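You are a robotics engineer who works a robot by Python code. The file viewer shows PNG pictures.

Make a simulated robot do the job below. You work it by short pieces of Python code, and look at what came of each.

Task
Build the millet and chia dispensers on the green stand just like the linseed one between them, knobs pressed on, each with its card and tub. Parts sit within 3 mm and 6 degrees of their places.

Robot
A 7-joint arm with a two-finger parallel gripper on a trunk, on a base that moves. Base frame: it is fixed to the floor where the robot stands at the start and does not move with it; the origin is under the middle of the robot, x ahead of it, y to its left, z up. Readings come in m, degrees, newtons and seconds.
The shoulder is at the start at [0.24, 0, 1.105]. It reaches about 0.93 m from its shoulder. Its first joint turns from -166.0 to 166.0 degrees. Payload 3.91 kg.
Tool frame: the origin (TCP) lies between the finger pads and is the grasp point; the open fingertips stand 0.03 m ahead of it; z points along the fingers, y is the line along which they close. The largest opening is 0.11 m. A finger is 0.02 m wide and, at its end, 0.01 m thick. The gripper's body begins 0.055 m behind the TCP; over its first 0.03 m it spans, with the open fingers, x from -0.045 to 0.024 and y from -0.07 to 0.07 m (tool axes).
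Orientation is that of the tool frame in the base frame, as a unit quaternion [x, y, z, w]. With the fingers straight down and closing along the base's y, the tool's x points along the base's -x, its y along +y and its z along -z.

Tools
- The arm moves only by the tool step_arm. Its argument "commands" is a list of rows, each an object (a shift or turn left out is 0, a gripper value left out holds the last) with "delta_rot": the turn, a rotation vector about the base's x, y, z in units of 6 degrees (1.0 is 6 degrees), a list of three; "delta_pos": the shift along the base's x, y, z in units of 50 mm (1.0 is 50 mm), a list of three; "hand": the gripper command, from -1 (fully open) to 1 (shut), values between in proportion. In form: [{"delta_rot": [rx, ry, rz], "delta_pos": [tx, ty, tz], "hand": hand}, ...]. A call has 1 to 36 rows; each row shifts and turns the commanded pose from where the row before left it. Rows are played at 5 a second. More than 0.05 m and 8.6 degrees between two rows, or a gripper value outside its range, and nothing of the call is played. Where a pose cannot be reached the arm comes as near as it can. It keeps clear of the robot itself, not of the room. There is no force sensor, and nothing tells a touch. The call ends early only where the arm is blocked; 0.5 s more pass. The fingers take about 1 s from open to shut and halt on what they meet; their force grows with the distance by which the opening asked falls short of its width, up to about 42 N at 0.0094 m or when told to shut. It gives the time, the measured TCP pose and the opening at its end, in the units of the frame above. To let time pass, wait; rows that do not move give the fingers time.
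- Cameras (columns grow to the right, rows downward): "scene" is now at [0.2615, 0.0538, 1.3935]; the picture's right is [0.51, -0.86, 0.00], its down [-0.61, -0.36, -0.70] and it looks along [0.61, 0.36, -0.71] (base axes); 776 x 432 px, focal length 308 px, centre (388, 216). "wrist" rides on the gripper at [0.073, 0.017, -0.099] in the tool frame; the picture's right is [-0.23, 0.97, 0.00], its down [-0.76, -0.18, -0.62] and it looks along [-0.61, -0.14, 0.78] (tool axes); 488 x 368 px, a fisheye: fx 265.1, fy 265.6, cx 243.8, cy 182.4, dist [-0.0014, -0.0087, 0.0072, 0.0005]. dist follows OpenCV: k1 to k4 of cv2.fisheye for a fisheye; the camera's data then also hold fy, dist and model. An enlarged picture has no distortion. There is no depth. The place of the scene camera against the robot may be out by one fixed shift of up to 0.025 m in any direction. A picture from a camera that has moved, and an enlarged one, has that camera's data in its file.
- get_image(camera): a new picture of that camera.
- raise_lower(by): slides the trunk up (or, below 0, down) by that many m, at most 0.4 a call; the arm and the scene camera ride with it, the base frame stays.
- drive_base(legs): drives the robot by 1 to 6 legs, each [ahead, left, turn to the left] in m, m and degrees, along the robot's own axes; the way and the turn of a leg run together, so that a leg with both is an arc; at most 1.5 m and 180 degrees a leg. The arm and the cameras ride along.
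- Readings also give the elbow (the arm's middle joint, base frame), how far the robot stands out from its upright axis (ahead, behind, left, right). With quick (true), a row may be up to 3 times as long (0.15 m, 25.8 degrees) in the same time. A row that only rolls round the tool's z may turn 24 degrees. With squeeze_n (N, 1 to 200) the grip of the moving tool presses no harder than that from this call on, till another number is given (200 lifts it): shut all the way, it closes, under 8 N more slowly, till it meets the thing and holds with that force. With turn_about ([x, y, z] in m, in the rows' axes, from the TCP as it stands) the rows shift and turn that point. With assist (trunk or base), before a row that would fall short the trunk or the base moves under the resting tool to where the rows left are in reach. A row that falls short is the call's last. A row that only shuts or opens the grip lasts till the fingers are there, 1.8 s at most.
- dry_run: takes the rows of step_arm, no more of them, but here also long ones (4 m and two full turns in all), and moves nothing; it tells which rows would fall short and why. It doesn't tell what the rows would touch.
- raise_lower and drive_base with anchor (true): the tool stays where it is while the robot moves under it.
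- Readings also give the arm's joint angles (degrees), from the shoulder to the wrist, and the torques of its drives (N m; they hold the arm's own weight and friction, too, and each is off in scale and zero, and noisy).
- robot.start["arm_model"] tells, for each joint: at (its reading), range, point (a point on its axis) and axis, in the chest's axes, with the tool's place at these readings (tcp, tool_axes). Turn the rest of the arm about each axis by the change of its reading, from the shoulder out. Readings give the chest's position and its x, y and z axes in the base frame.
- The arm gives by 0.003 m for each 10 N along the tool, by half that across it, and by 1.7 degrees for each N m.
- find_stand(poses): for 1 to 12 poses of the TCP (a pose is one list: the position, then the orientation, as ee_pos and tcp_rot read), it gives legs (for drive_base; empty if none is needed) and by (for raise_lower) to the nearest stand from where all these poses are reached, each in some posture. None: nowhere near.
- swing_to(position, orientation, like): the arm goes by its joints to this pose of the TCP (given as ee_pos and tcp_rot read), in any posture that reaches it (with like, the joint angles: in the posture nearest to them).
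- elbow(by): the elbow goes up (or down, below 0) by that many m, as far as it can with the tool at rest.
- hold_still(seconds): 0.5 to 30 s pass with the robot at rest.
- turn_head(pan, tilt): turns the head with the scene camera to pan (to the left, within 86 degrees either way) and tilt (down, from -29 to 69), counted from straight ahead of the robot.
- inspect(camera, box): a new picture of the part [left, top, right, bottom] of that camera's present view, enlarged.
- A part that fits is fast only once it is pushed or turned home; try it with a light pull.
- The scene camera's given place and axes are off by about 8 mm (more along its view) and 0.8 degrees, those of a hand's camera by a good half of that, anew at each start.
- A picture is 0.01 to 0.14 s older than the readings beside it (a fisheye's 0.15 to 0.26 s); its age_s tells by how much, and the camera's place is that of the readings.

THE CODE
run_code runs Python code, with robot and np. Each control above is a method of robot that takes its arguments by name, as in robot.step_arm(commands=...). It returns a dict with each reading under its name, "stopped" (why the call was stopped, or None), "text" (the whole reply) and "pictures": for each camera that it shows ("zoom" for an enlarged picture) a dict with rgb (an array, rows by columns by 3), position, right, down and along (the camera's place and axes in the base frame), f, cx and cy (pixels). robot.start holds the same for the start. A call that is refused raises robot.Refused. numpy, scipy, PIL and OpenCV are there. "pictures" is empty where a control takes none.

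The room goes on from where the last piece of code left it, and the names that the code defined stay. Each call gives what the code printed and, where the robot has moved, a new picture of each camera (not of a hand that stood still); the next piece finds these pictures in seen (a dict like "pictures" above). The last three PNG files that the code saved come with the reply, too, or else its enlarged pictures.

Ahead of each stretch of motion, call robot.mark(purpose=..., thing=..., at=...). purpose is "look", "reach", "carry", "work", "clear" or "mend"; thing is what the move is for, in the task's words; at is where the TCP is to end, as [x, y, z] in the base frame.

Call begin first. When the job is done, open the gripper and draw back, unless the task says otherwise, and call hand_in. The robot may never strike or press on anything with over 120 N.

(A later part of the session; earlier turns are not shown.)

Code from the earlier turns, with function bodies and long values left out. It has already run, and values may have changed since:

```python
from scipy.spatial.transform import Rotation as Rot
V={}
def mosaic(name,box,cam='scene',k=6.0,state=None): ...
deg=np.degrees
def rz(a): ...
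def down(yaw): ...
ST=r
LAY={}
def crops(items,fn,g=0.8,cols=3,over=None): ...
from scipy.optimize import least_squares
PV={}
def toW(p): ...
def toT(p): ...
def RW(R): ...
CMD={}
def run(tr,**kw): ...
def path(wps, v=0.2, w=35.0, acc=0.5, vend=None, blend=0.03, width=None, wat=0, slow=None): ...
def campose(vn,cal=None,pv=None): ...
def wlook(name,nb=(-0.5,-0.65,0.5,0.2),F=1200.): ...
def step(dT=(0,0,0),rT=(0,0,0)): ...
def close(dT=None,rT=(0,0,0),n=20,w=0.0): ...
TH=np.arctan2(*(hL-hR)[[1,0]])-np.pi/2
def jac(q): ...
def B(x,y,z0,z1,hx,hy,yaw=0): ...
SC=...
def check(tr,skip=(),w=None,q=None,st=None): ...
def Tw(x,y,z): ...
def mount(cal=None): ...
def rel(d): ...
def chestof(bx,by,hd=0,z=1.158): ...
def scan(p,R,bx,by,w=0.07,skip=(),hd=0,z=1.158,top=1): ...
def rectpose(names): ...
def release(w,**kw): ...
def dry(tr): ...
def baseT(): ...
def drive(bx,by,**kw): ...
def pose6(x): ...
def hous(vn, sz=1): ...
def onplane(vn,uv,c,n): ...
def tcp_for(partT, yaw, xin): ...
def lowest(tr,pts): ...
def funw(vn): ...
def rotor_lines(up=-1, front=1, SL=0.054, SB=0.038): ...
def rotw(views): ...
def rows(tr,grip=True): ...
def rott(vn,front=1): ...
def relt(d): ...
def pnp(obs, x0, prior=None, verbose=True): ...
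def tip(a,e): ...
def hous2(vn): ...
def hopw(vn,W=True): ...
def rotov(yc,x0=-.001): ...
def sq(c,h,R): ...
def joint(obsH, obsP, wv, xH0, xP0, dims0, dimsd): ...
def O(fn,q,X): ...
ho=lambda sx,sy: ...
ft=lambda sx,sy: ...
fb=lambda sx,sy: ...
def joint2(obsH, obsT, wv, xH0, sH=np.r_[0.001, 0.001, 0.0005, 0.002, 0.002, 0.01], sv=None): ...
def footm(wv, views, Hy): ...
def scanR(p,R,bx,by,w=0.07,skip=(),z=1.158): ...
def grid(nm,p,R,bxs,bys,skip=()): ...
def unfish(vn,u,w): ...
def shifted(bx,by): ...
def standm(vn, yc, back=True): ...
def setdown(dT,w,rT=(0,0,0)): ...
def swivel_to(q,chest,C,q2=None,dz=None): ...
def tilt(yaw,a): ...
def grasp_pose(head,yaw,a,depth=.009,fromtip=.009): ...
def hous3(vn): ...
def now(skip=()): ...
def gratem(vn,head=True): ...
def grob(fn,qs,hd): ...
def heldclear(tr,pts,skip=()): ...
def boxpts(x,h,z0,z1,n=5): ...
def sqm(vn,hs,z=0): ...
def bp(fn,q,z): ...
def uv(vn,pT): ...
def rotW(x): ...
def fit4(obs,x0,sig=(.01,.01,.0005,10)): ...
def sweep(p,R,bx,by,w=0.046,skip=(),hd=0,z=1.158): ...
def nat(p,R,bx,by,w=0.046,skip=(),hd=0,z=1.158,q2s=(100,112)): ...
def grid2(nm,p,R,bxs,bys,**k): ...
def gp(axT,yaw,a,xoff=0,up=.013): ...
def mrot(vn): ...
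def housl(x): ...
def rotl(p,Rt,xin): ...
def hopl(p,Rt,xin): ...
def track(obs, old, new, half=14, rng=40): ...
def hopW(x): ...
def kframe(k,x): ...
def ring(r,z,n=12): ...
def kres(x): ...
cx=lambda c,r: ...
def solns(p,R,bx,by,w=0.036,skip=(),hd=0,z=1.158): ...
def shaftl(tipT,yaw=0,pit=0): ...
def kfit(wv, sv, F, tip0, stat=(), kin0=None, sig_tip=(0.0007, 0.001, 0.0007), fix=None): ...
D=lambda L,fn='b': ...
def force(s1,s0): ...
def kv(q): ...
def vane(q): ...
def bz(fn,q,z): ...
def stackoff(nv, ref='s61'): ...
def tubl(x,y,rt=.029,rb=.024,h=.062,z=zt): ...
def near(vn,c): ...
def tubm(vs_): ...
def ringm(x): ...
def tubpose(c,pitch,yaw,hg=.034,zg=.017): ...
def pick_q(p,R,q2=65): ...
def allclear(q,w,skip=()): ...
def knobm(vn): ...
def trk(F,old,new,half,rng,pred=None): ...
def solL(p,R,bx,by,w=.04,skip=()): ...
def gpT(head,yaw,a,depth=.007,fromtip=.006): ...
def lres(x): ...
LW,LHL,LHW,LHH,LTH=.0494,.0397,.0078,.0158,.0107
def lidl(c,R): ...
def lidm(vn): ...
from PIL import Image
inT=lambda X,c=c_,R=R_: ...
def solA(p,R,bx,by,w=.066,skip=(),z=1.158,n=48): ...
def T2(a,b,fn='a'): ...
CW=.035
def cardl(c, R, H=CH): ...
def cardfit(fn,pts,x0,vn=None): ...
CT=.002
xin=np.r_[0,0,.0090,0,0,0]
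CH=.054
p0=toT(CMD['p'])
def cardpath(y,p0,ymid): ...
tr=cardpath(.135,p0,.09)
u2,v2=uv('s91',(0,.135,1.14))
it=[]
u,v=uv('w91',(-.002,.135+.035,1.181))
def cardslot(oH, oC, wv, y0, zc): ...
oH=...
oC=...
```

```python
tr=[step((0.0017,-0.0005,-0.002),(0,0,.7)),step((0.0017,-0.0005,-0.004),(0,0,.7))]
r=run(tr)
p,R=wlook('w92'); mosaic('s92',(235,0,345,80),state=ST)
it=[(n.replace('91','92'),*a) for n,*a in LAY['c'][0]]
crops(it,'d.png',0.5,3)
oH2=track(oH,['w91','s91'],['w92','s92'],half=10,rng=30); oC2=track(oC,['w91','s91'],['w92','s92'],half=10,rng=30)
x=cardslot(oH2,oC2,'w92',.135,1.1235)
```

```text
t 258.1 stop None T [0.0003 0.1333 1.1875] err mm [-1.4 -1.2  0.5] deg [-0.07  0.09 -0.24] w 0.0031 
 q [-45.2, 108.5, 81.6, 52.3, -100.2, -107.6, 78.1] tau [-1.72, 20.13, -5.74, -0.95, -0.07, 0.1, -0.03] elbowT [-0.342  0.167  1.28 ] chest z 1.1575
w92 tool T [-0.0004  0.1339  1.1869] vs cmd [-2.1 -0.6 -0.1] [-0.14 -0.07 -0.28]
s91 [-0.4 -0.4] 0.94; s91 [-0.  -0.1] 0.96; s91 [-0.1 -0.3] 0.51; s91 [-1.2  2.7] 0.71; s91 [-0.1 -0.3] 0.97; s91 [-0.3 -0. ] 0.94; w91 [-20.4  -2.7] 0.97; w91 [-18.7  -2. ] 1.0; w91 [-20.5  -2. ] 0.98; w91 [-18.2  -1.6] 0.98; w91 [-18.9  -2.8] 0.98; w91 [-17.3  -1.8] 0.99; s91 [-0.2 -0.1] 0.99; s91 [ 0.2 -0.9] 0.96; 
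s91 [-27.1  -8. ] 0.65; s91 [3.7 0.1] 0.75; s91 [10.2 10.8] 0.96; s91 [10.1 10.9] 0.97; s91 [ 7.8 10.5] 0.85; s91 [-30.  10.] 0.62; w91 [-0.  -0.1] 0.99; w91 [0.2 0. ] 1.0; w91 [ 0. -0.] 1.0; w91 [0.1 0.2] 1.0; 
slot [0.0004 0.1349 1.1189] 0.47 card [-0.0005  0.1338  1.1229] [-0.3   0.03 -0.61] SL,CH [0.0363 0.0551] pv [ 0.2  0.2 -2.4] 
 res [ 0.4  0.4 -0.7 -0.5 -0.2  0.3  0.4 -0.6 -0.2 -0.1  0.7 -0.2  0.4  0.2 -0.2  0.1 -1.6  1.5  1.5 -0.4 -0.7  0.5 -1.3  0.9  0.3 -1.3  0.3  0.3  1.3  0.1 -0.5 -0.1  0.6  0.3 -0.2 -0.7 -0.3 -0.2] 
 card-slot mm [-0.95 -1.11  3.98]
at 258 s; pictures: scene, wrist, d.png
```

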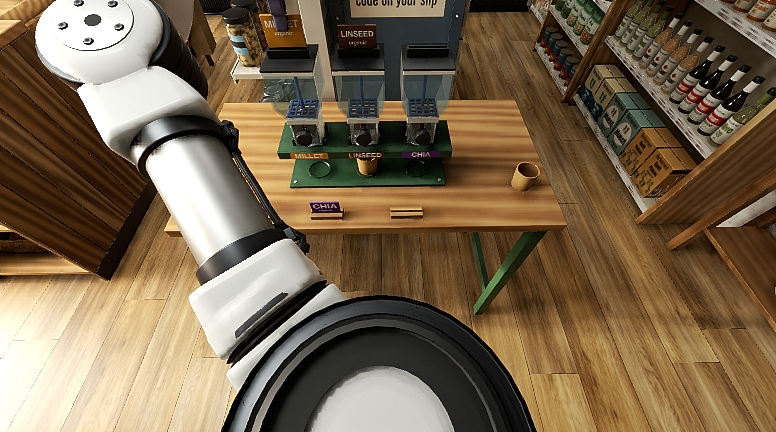

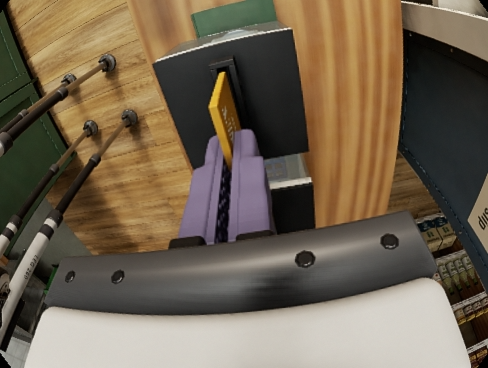

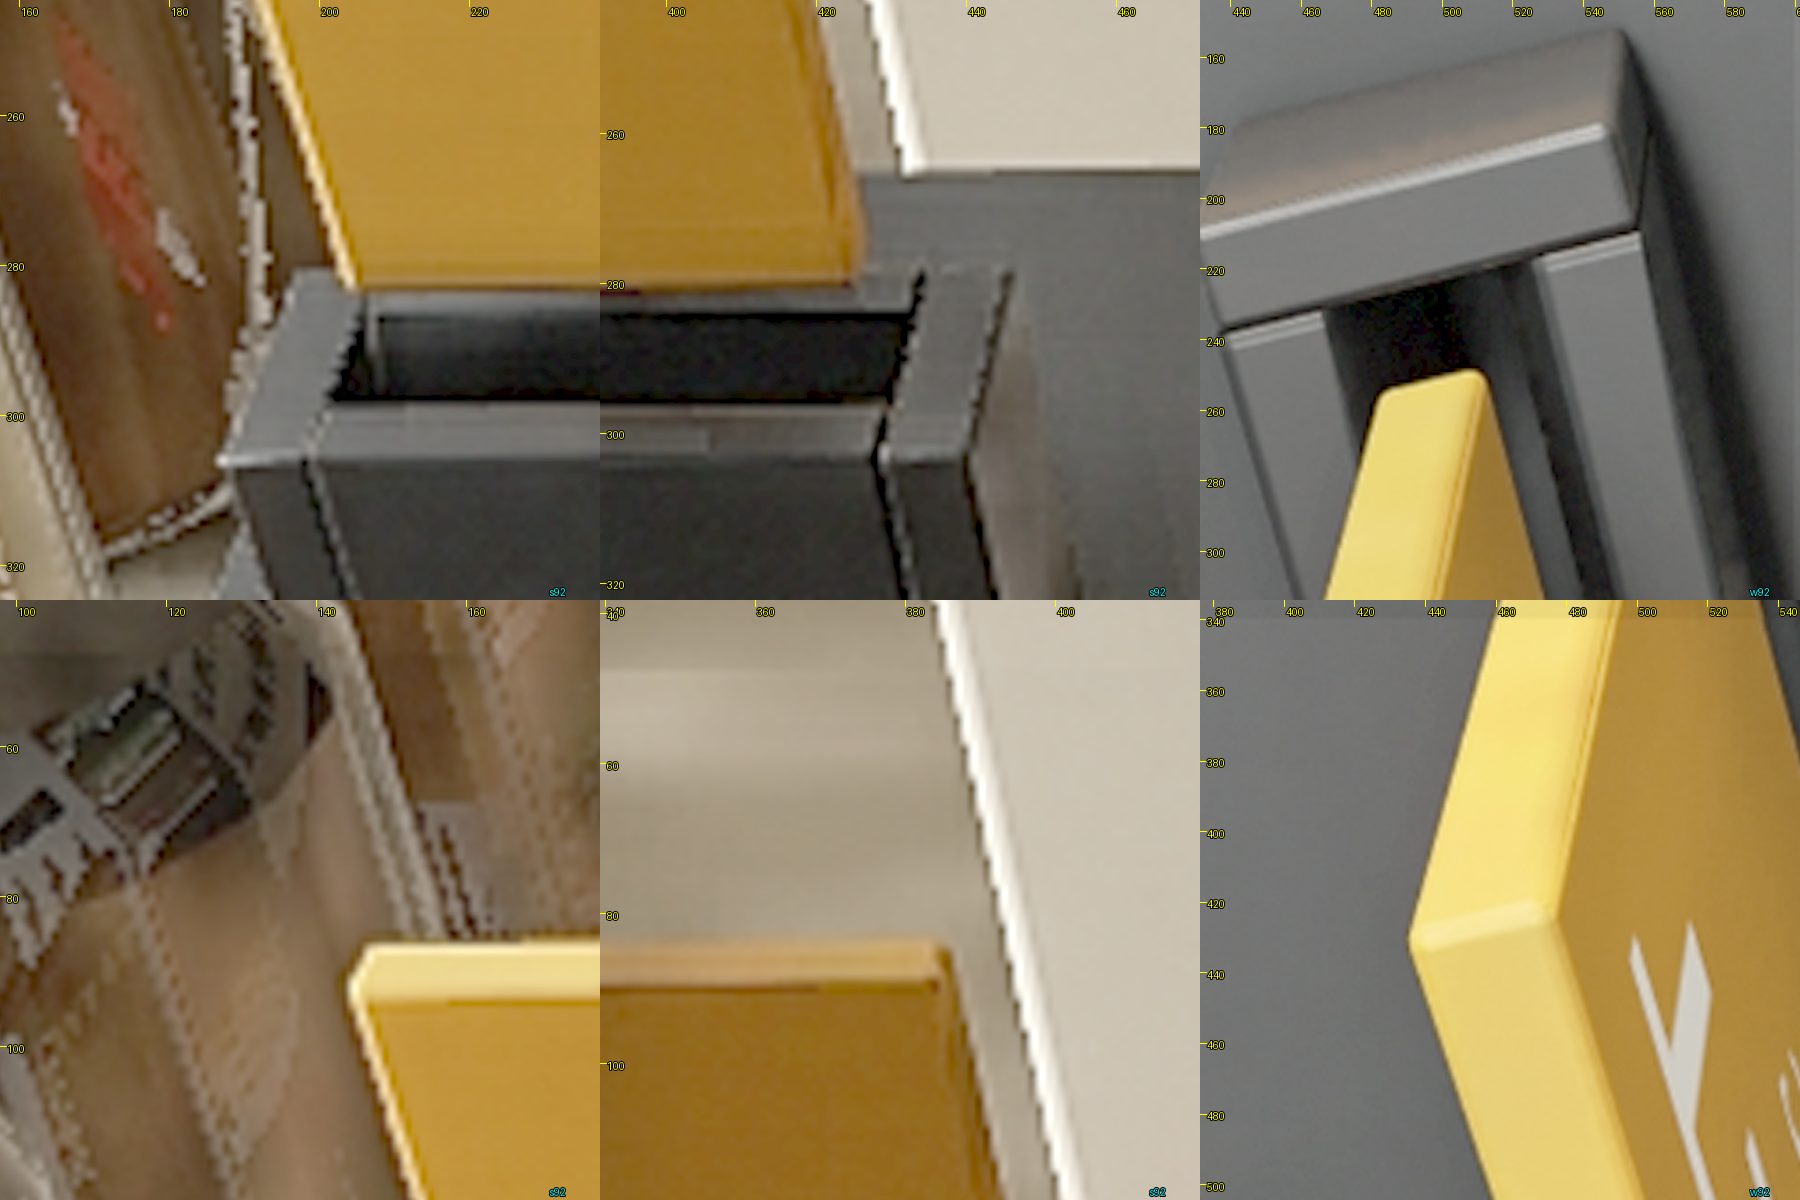

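```python
oC2=[o for o in oC2]+[O('d',(352,293),[1,-1,0]),O('d',(852,288),[-1,-1,0])]
x=cardslot(oH2,oC2,'w92',.135,1.1235)
tr=[step((0.0006,0.0006,-0.0022))]
r=run(tr)
p,R=wlook('w93'); mosaic('s93',(235,0,345,80),state=ST)
it=[(n.replace('91','93'),*a) for n,*a in LAY['c'][0]]
crops(it,'d.png',0.5,3)
oH3=track(oH2,['w92','s92'],['w93','s93'],half=10,rng=20); oC3=track(oC2,['w92','s92'],['w93','s93'],half=8,rng=16)
x=cardslot(oH3,oC3,'w93',.135,1.1215)
```

```text
slot [0.0011 0.1351 1.1185] 0.52 card [0.0003 0.1342 1.1231] [-0.19  0.01 -0.39] SL,CH [0.0363 0.0545] pv [ 0.9  0.4 -2.9] 
 res [ 0.5  0.5 -0.9 -0.5 -0.2  0.4  0.3 -0.6 -0.2  0.   0.8 -0.1  0.4  0.2 -0.1  0.  -1.6  1.6  1.6 -0.5 -0.6  0.5 -1.5  0.9  0.1 -1.3 -0.   0.3  1.1  0.2 -0.6 -0.1  0.5  0.2 -0.2 -0.7 -0.3 -0.2  0.
 -0.5  1.   0.3] 
 card-slot mm [-0.77 -0.92  4.54]
t 258.6 stop None T [0.0003 0.1335 1.1828] err mm [-2.  -1.6 -2. ] deg [-0.07  0.09 -0.24] w 0.0031 
 q [-45.5, 108.3, 81.6, 52.8, -100.1, -107.4, 77.9] tau [-1.47, 20.16, -6.3, -1.25, -0.05, 0.09, -0.01] elbowT [-0.341  0.167  1.271] chest z 1.1574
w93 tool T [0.     0.1333 1.1846] vs cmd [-2.3 -1.8 -0.2] [-0.02 -0.09 -0.37]
s92 [0.1 0. ] 0.95; s92 [0.1 0. ] 0.96; s92 [0.2 0. ] 0.99; s92 [0.3 0.1] 0.96; w92 [-4.   7.8] 0.99; w92 [-2.3  7.3] 0.99; w92 [-3.7  8. ] 0.99; w92 [-2.7  7.8] 0.99; w92 [-3.6  7. ] 0.98; w92 [-2.2  7.1] 0.99; s92 [ 0.1 -0. ] 1.0; s92 [-0.2  0.3] 0.98; 
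s92 [ 2.9 11.5] 0.98; s92 [ 3.1 11.4] 0.97; s92 [ 1.8 11.6] 0.93; w92 [0. 0.] 1.0; w92 [0. 0.] 1.0; w92 [ 0.  -0.1] 1.0; w92 [0. 0.] 1.0; s92 [1.1 5.7] 0.77; s92 [-8.1  6.7] 0.92; 
slot [0.0039 0.136  1.1171] 0.7 card [0.0031 0.136  1.1207] [ 0.4  -0.08 -1.04] SL,CH [0.0364 0.0526] pv [ 3.3  2.  -5.6] 
 res [ 0.7  1.  -1.7 -0.4 -0.5  0.8 -0.3 -0.6 -0.2  0.6  0.8  0.2  0.2  0.4  0.3 -0.4 -1.5  2.1  1.9 -0.6 -0.5  0.8 -2.1  0.5 -0.4 -2.5 -0.6 -0.9 -0.4  2.7 -1.4 -0.5  0.2 -0.1 -0.2 -0.9  0.1 -0.2  6.1
 -1.3] 
 card-slot mm [-0.78 -0.03  3.65]
at 259 s; pictures: scene, wrist, d.png
```

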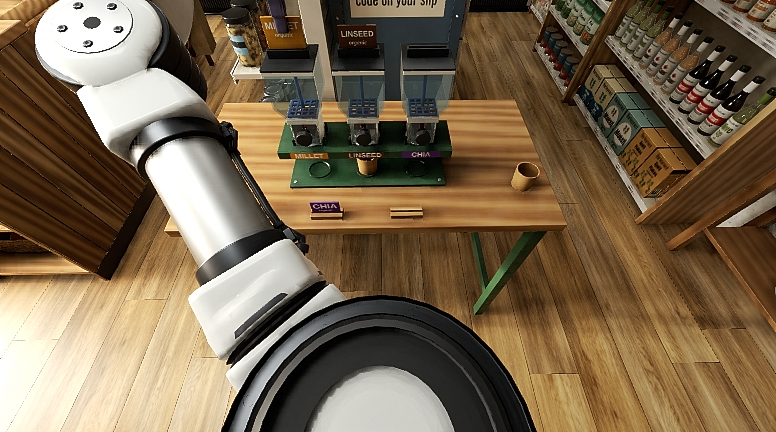

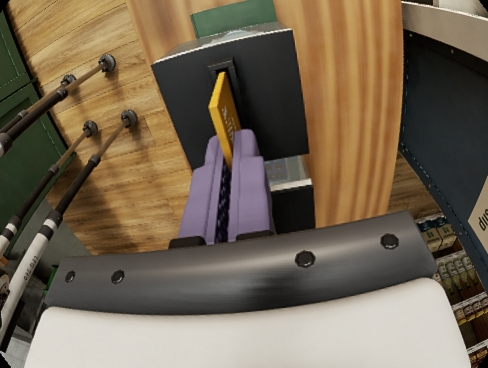

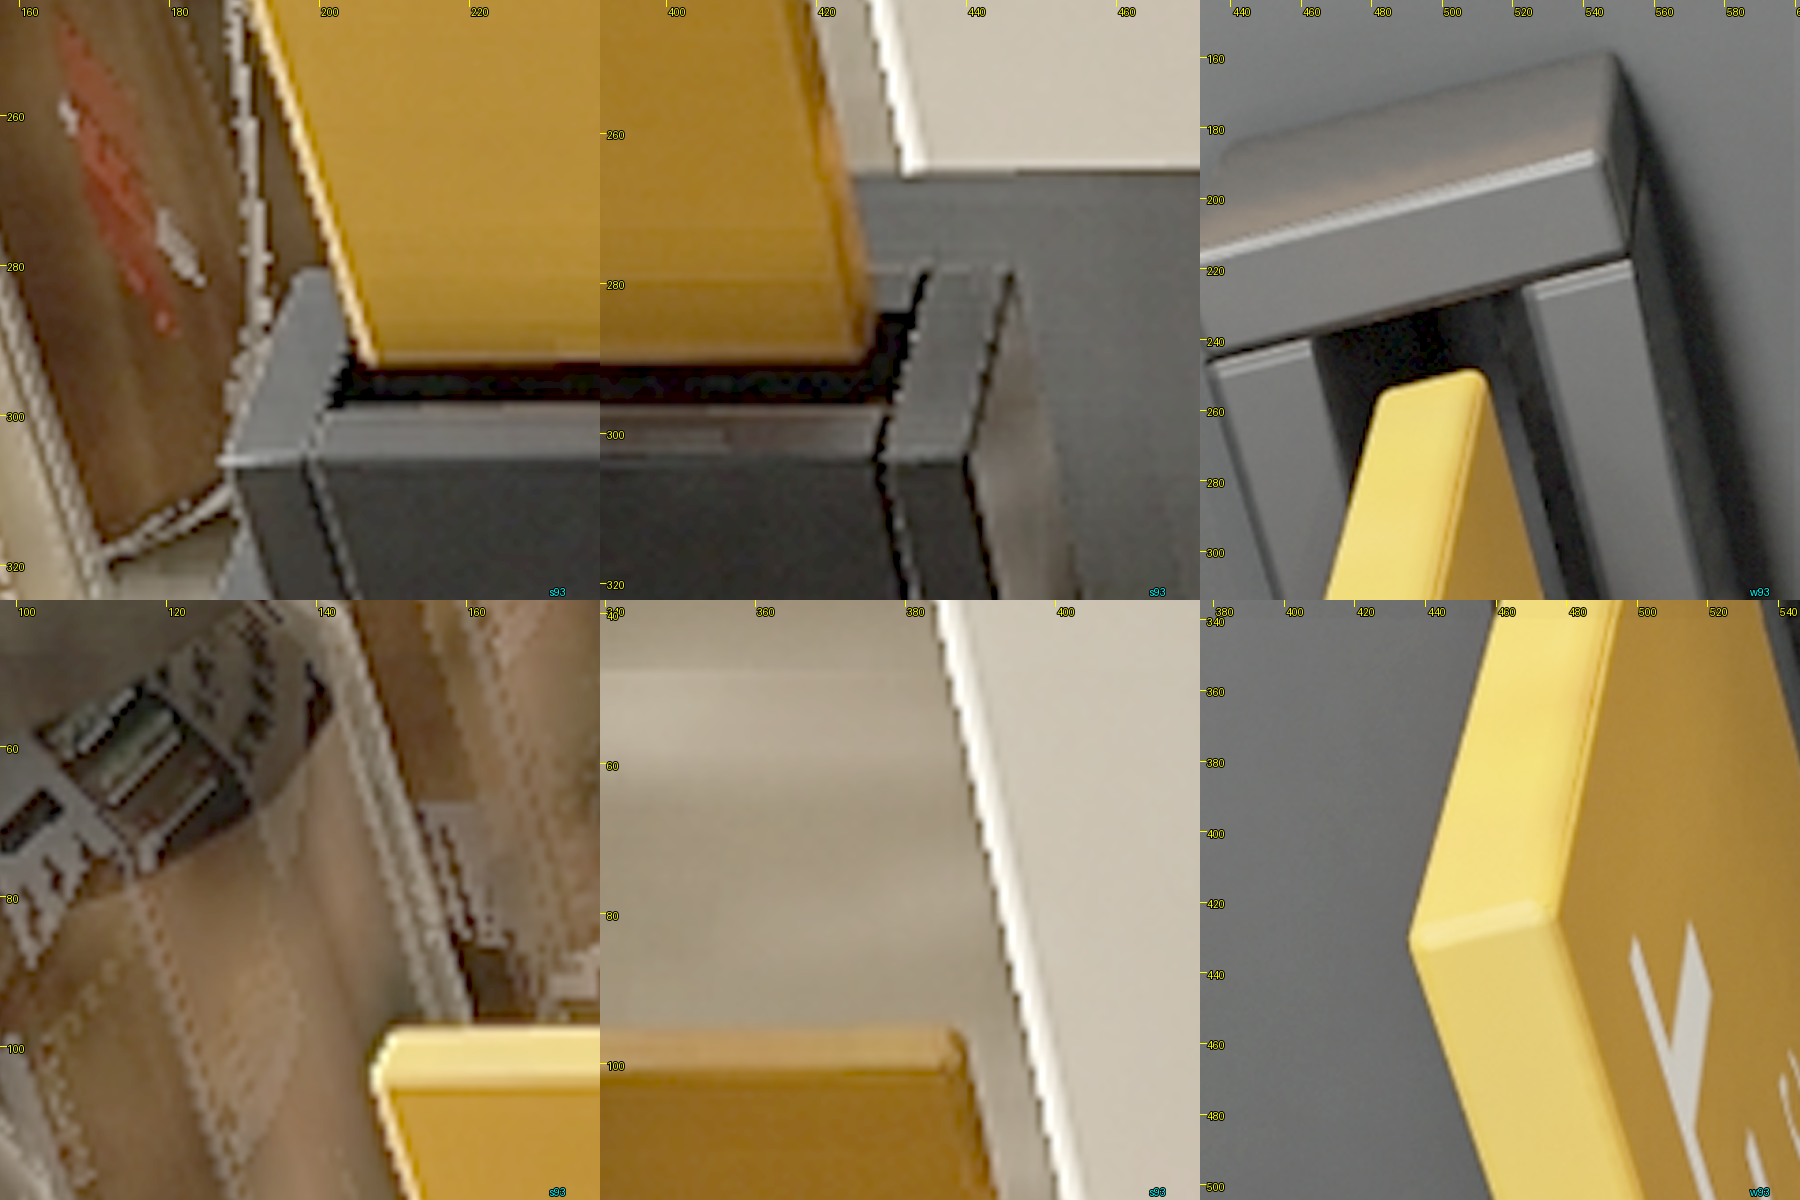

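```python
s0=ST
tr=[step((0.0002,0,-0.004)),step((0.0004,0,-0.009)),step((0.0004,0,-0.013)),step((0.0004,0,-0.0155))]
r=run(tr); print(force(ST,s0))
p,R=wlook('w94'); mosaic('s94',(235,0,400,80),state=ST)
u,v=uv('w94',(0,.15,1.13)); u2,v2=uv('s94',(0,.135,1.13))
crops([('w94',u,v,330,1.3),('s94',u2,v2,180,429/180)],'a.png',0.55,2,over=cardl(Tw(0.0006,.135,1.1593),RW(down(-90))))
```

```text
t 259.9 stop None T [0.0025 0.134  1.1691] err mm [-0.2 -1.1 -0.2] deg [-0.25 -0.05  0.08] w 0.0031 
 q [-46.2, 107.7, 83.1, 54.4, -101.0, -105.6, 76.9] tau [-0.84, 19.97, -6.07, -1.57, 0.07, 0.09, -0.02] elbowT [-0.34   0.171  1.269] chest z 1.1571
[ 0.4 -0.  -0.4]
w94 tool T [0.0015 0.1332 1.1689] vs cmd [-1.2 -1.9 -0.4] [-0.16  0.02  0.09]
at 260 s; pictures: scene, wrist, a.png
```

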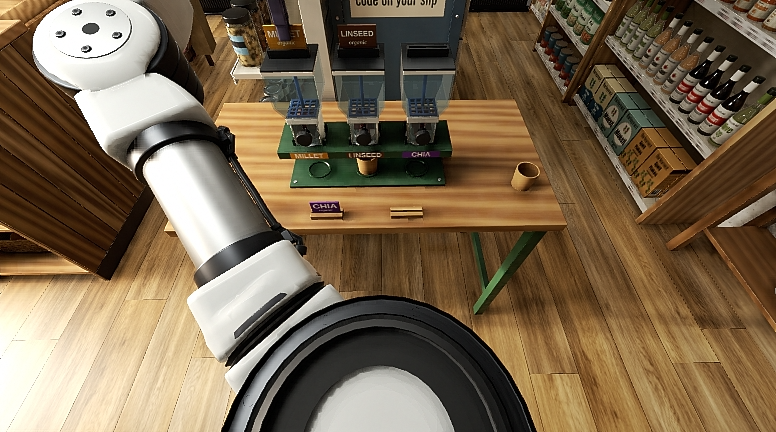

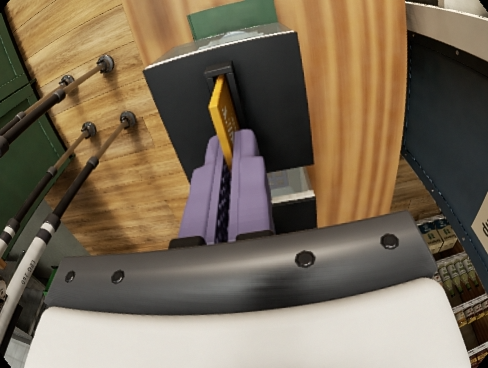

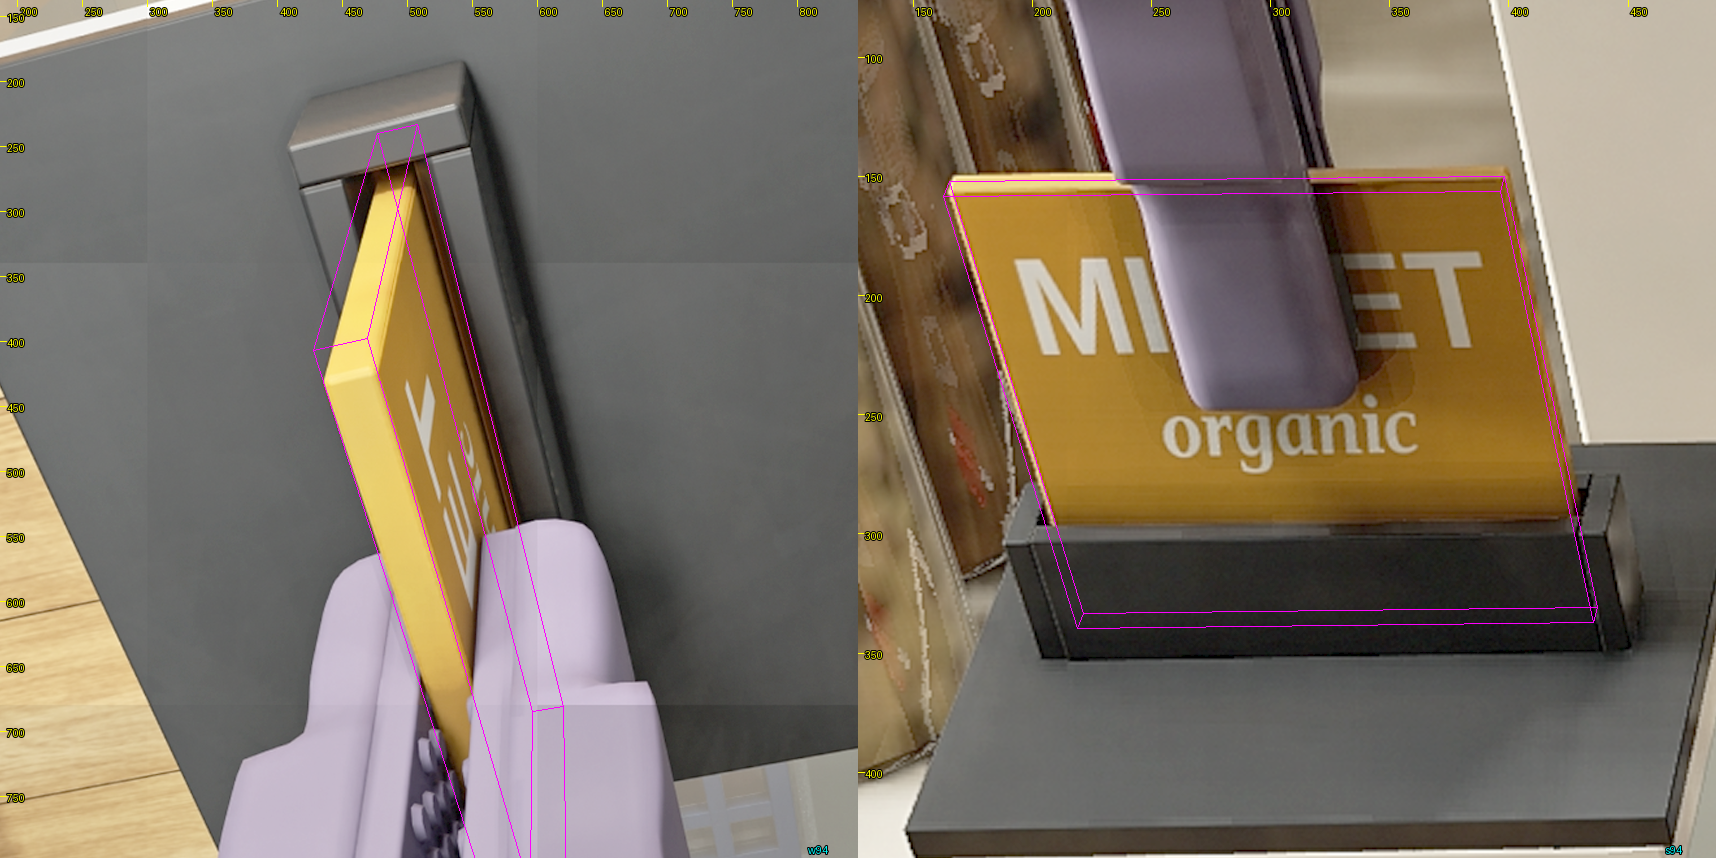

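```python
robot.mark(purpose='clear',thing='millet card',at=list(rel((0,0,-0.0008))))
r=setdown((0,0,-0.0008),0.024)
SC['crdM']=B(0,.135,1.12,1.160,.003,.035)
tr=path([(rel((0,0,.04)),None),(Tw(-.05,.13,1.207),None),(Tw(-.135,.11,1.17),None),(Tw(-.165,.10,1.05),None),(Tw(-.155,.100,.92),None),(Tw(-.150,.100,.875),None)],v=0.22,acc=.45,blend=0.02,slow=(0.015,0.06))
Q=check(tr,skip=('cardC',)); dry(tr)
chest=np.array(ST['chest position']); C=np.array(ST['chest axes']).T
print([allclear(q,t[2],skip=('cardC',))[0] for q,t in zip(Q,tr)])
print([toT(t[0]).round(4).tolist() for t in tr[:4]])
r=robot.inspect(camera='scene',box=[245,5,395,85])
Image.fromarray(r['pictures']['zoom']['rgb']).save('a.png')
```

```text
t 260.7 stop None T [0.0003 0.1344 1.1696] err mm [-2.4 -0.7  1.1] deg [-0.25 -0.05  0.08] w 0.024 
 q [-46.4, 107.7, 83.0, 54.8, -101.1, -105.6, 76.7] tau [-1.18, 20.09, -6.24, -1.55, -0.03, 0.05, 0.02] elbowT [-0.344  0.176  1.27 ] chest z 1.1571
15 rows; clear {'finger': (0.006, 'finger', 'crdM', 0), 'hand': (0.017, 'body', 'knobM', 14), 'arm': (0.058, 'wrist', 'lidM', 13)} 
 q end [-72.  87.  99. 107. -84. -82.  53.] limit margin [90. 13. 48. 37. 55.  7. 93.]
['every row is in reach']
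[(6, 'finger', 'crdM'), (15, 'finger', 'crdM'), (22, 'finger', 'crdM'), (51, 'finger', 'crdM'), (63, 'finger', 'lidM'), (71, 'finger', 'lidM'), (74, 'finger', 'lidM'), (51, 'body', 'lidM'), (44, 'body', 'lidM'), (42, 'body', 'hopM'), (39, 'body', 'hopM'), (28, 'body', 'knobM'), (19, 'body', 'knobM'), (18, 'body', 'knobM'), (17, 'body', 'knobM')]
[[0.0027, 0.1351, 1.1788], [-0.0017, 0.1347, 1.2014], [-0.0356, 0.1313, 1.2072], [-0.0752, 0.1241, 1.196]]
at 261 s; pictures: scene, wrist, a.png
```

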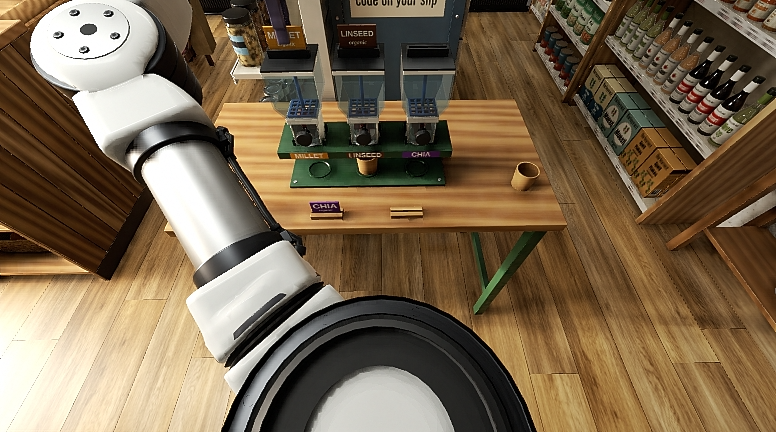

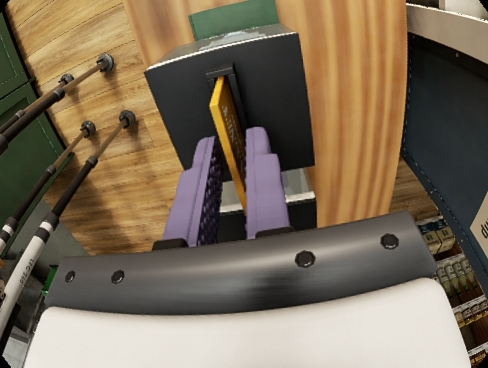

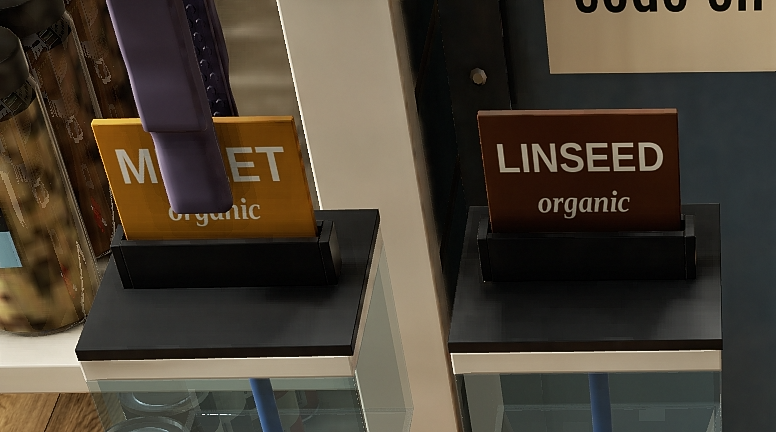

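```python
tr=path([(rel((0,0,.044)),None),(Tw(-.05,.13,1.212),None),(Tw(-.135,.11,1.17),None),(Tw(-.165,.10,1.05),None),(Tw(-.155,.100,.92),None),(Tw(-.150,.100,.875),None)],v=0.22,acc=.4,blend=0.016,slow=(0.015,0.06))
assert dry(tr); print([toT(t[0]).round(4).tolist() for t in tr[:4]])
robot.mark(purpose='reach',thing='chia card',at=list(Tw(-.150,.100,.841)))
r=run(tr)
p,R=wlook('w95')
ov=cardl(Tw(-.150,.100,.8320),RW(down(-90)))
u,v=uv('w95',(-.15,.1,.82))
crops([('w95',u,v,330,1.5)],'a.png',0.7,2,over=ov); print(now())
```

```text
['every row is in reach']
[[0.0027, 0.1351, 1.1783], [0.0016, 0.135, 1.2025], [-0.0283, 0.1321, 1.2122], [-0.069, 0.1255, 1.2026]]
t 264.1 stop None T [-0.1527  0.0978  0.8751] err mm [-2.7 -2.2  0.1] deg [-0.25 -0.05  0.08] w 0.024 
 q [-72.0, 87.3, 98.9, 107.1, -84.9, -82.2, 52.1] tau [-1.48, 14.96, -8.3, 0.47, 0.08, 0.08, -0.09] elbowT [-0.458  0.286  1.132] chest z 1.153
w95 tool T [-0.1513  0.0973  0.8749] vs cmd [-1.3 -2.7 -0.1] [-0.18 -0.02  0.18]
{'finger': (0.016, 'finger', 'cardC'), 'hand': (0.019, 'body', 'knobM'), 'arm': (0.059, 'flange', 'knobM')}
at 264 s; pictures: scene, wrist, a.png
```

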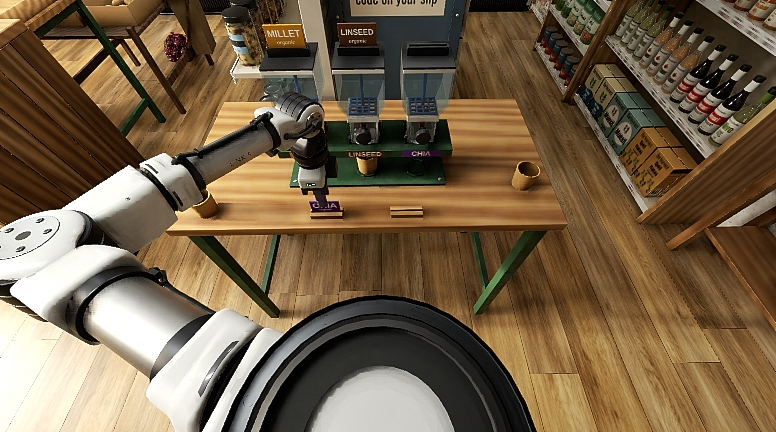

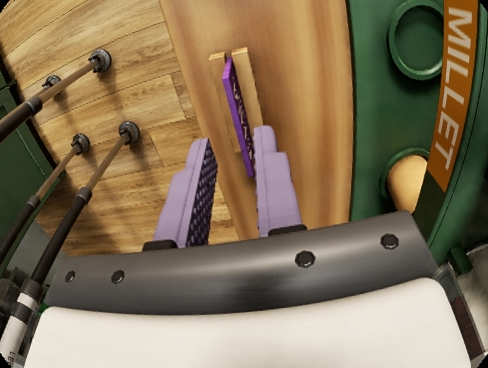

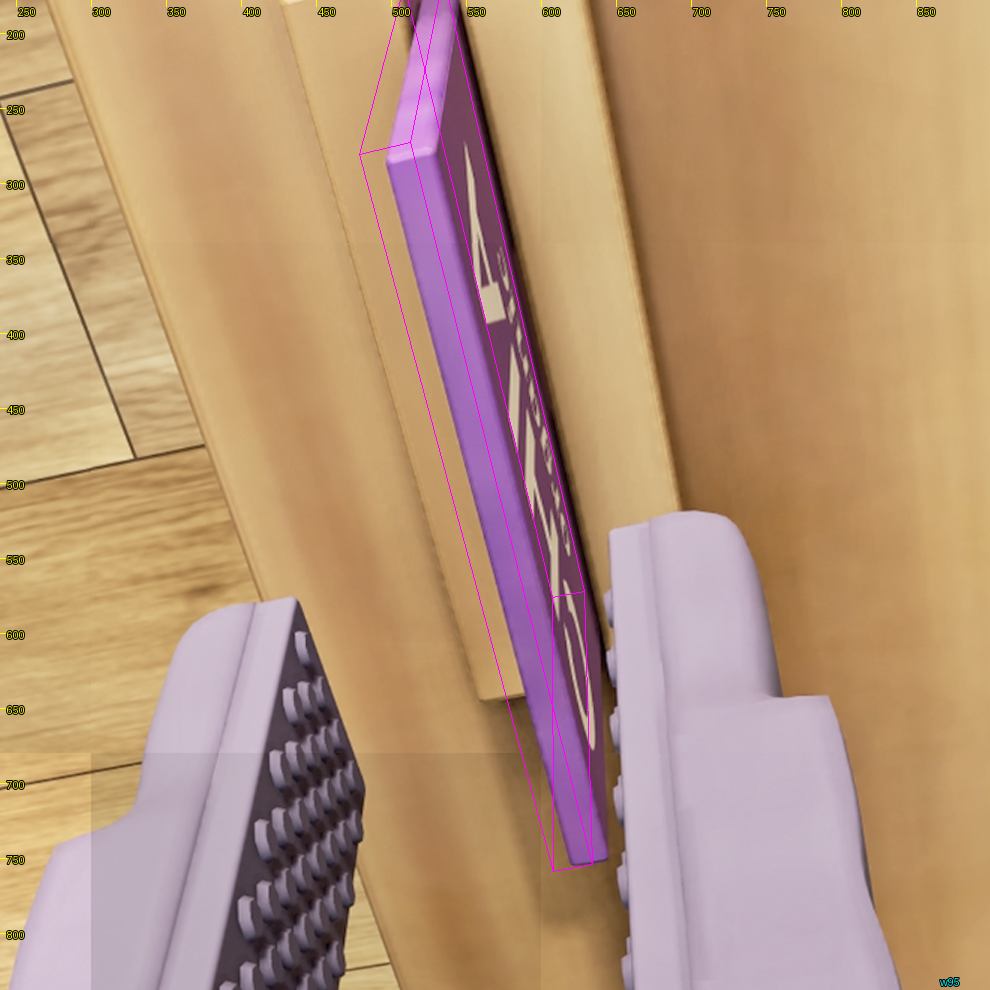

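```python
pts=[((385,160),(1,-1)),((435,148),(1,1)),((571,866),(-1,-1)),((609,859),(-1,1))]
xc=cardfit('a',pts,[-.15,.1,.8322,-90,.002])
d=R.T@(toW(xc[:3])-p); print('in tool',d.round(4))
dX,dY=float(d[1])-.0014,float(d[0])-.0012
print(dX,dY)
tr=path([(rel((dX,dY,-0.012)),None),(rel((dX,dY,-0.0335)),None)],v=0.08,blend=0.005,slow=(0.008,0.03))
r=run(tr)
p,R=wlook('w96')
u,v=uv('w89',(-.15,-.085,.82))
crops([('w89',u,v,330,1.3),('w96',u,v,330,1.3)],'a.png',0.7,2); print(now()); print('in tool',(R.T@(toW(xc[:3])-p)).round(4))
```

```text
[ -0.1485   0.0989   0.8304 -89.9633   0.002 ] [-0.1 -1.  -0.2 -0.6  0.1  1.2  0.4  1.5 -3.6]
in tool [0.0017 0.0029 0.0445]
0.0015008018691557606 0.00045970090985728517
t 265.3 stop None T [-0.1501  0.0991  0.8391] err mm [-1.6 -1.4 -2.4] deg [-0.25 -0.05  0.08] w 0.024 
 q [-71.5, 84.4, 101.7, 105.2, -81.5, -80.1, 52.8] tau [-1.75, 14.79, -8.33, 0.92, 0.03, 0.11, -0.05] elbowT [-0.458  0.281  1.113] chest z 1.153
w96 tool T [-0.15    0.1007  0.8402] vs cmd [-1.5  0.2 -1.3] [-0.23 -0.07  0.16]
{'finger': (0.009, 'finger', 'cardC'), 'hand': (0.016, 'body', 'knobM'), 'arm': (0.047, 'flange', 'knobM')}
in tool [-0.0018  0.0015  0.0098]
at 265 s; pictures: scene, wrist, a.png
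```

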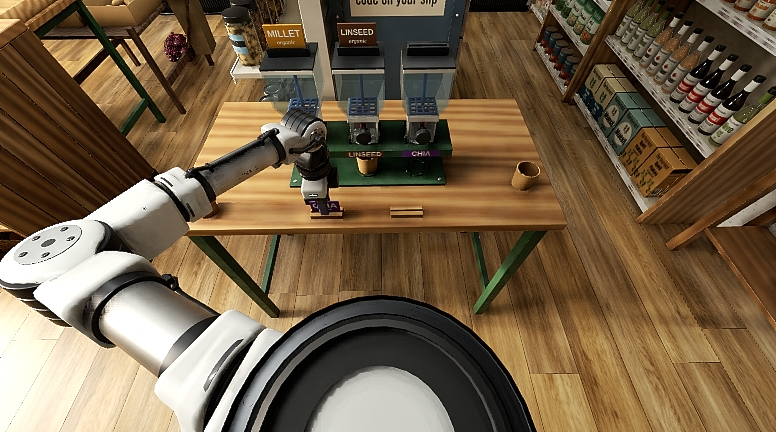

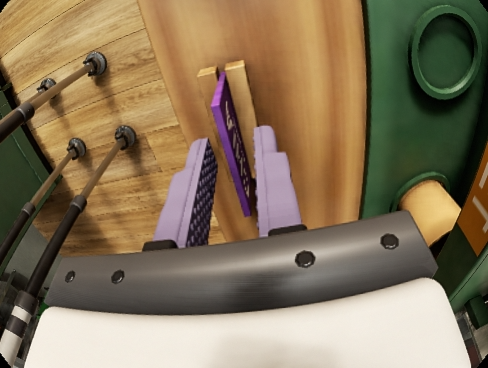

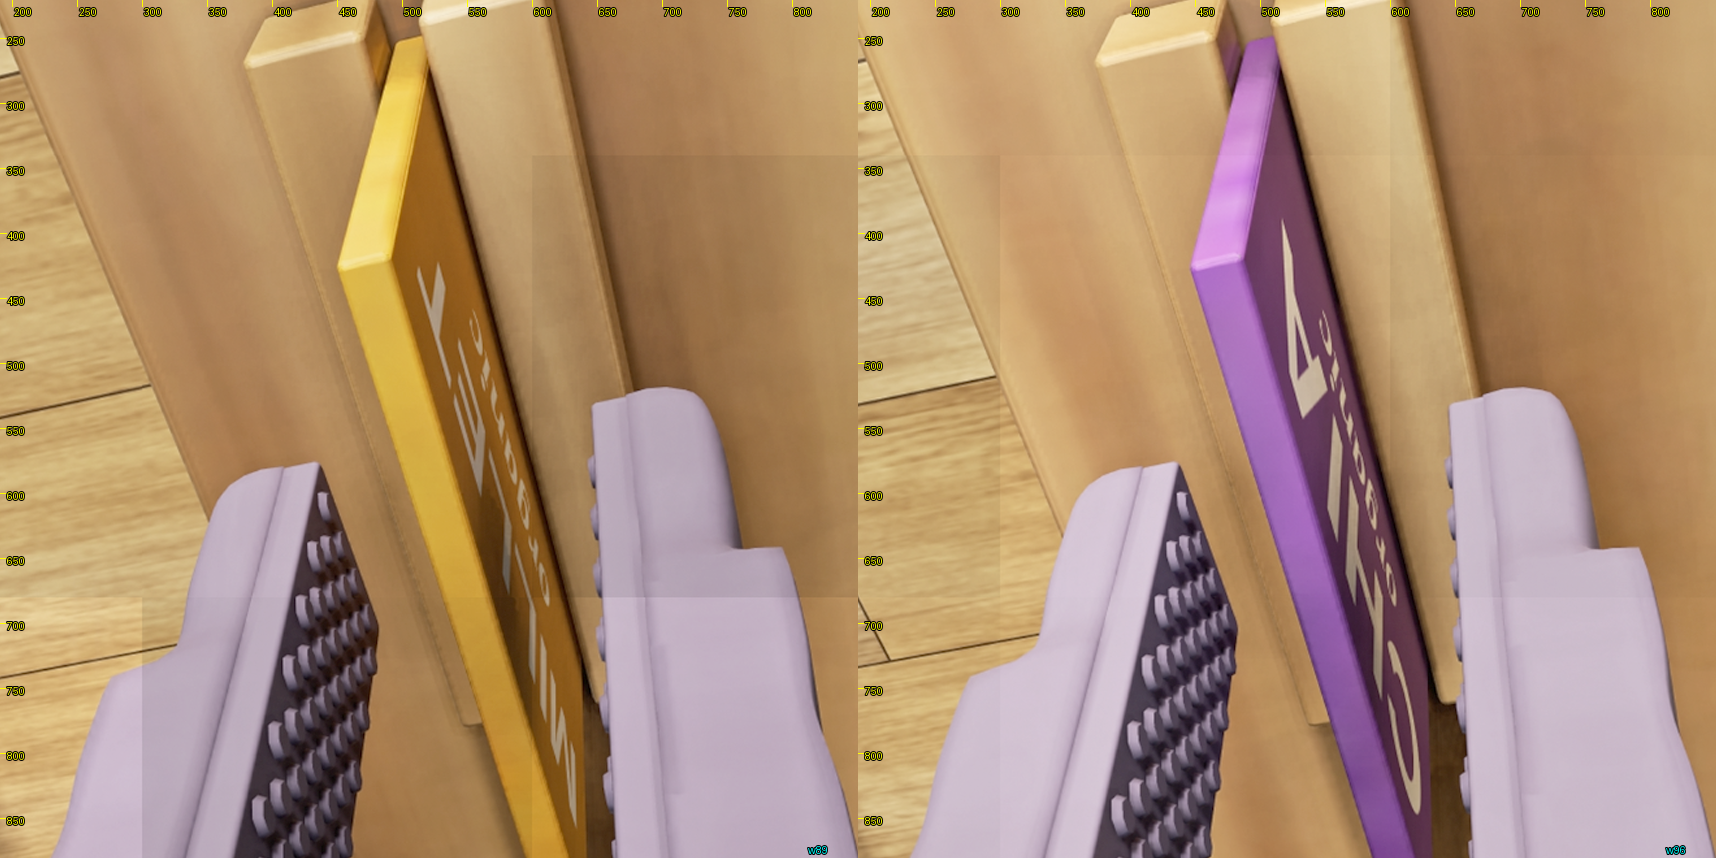

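```python
r=close(n=20)
p0=toT(CMD['p'])
def cardpath(y,p0,ymid,x=0.002,z=1.190):
    return path([(Tw(p0[0],p0[1],p0[2]+.055),None),(Tw(-.162,p0[1]+.2*(y-p0[1]),.97),None),(Tw(-.13,ymid,1.17),None),(Tw(-.06,y,1.208),None),(Tw(x-.002,y,1.208),None),(Tw(x,y,z),None)],v=0.22,acc=0.4,blend=0.02,slow=(0.012,0.04))
tr=cardpath(-.1335,p0,-.09)
Q=check(tr,skip=('cardC',),w=.004); dry(tr)
heldclear(tr,boxpts(xin,(CW,CT),0,CH),skip=('cardC',))
p,R=wlook('w97')
crops([('w90',u,v,330,1.3),('w97',u,v,330,1.3)],'a.png',0.7,2)
```

```text
t 267.1 stop None T [-0.1494  0.0988  0.8407] err mm [-0.9 -1.7 -0.8] deg [-0.27 -0.22  0.08] w 0.0027 
 q [-71.5, 84.3, 101.7, 105.2, -81.3, -80.0, 52.9] tau [-1.65, 14.43, -8.02, 1.05, -0.08, -0.07, -0.02] elbowT [-0.456  0.281  1.113] chest z 1.153
17 rows; clear {'finger': (0.027, 'finger', 'holdC', 0), 'hand': (0.015, 'body', 'knobM', 0), 'arm': (0.048, 'flange', 'knobM', 0)} 
 q end [ -24.  111.   83.   58. -105. -106.   51.] limit margin [ 92.  11.  46.  35.  52.   8. 119.]
['every row is in reach']
held -5holdC 19holdC 56holdC 88linK 89linK 83linK 82linK 90lin 85lin 78lidC 55lidC 38lidC 37lidCh 23lidCh 18lidCh 12lidCh 6lidCh
w97 tool T [-0.1494  0.1006  0.8404] vs cmd [-0.9  0.2 -1.1] [-0.22 -0.3  -0.01]
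at 267 s; pictures: scene, wrist, a.png
```

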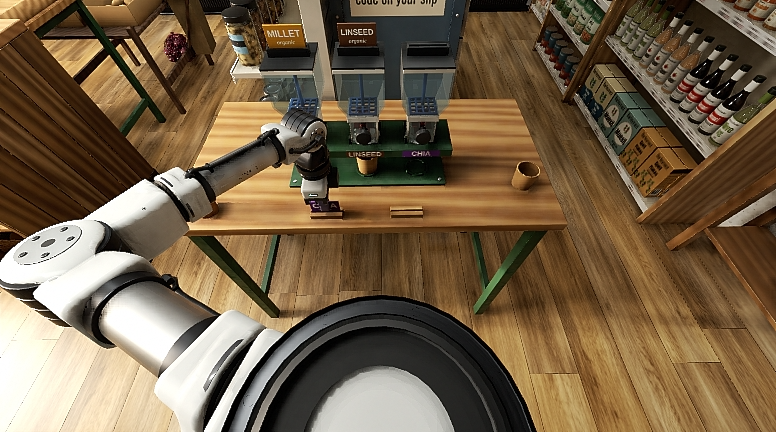

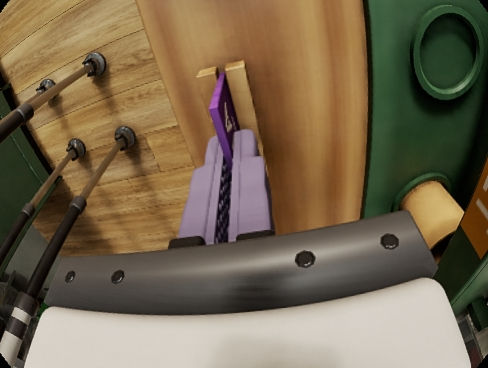

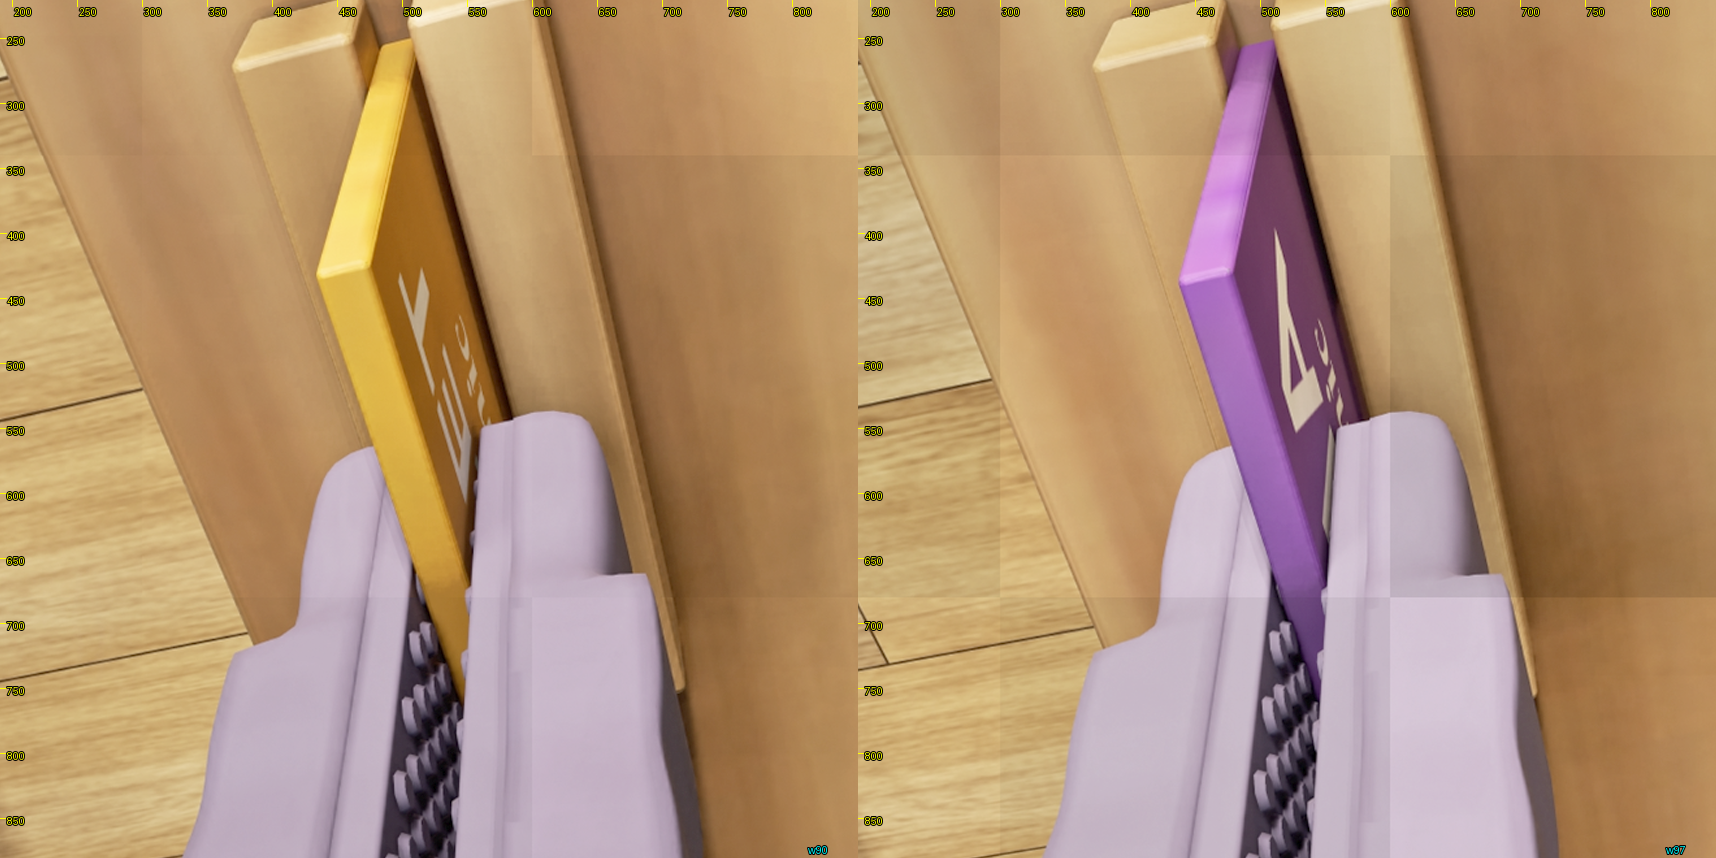

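```python
robot.mark(purpose='carry',thing='chia card',at=list(Tw(0,-.134,1.168)))
r=run(tr); SC.pop('cardC')
p,R=wlook('w98'); mosaic('s98',(385,0,490,80),state=ST)
yc=-.134; it=[]
for P in[(0,yc+.037,1.122),(0,yc-.037,1.122)]:
    u,v=uv('s98',P); it.append(('s98',u,v,40,7.5))
u,v=uv('w98',(0,yc+.036,1.122)); it.append(('w98',u,v,85,300/85))
for P in[(0,yc+.035,1.181),(0,yc-.035,1.181)]:
    u,v=uv('s98',P); it.append(('s98',u,v,40,7.5))
u,v=uv('w98',(0,yc+.035,1.181)); it.append(('w98',u,v,85,300/85))
crops(it,'c.png',0.5,3)
```

```text
t 270.9 stop None T [-0.0002 -0.1335  1.1901] err mm [-2.2  0.   0.1] deg [-0.16  0.02 -0.08] w 0.003 
 q [-24.5, 110.4, 83.1, 59.0, -104.6, -106.0, 50.1] tau [-0.87, 19.58, -6.58, -2.04, 0.05, 0.0, 0.04] elbowT [-0.286  0.057  1.289] chest z 1.1564
w98 tool T [ 0.0004 -0.1325  1.1887] vs cmd [-1.6  1.  -1.3] [-0.09  0.03  0.06]
at 271 s; pictures: scene, wrist, c.png
```

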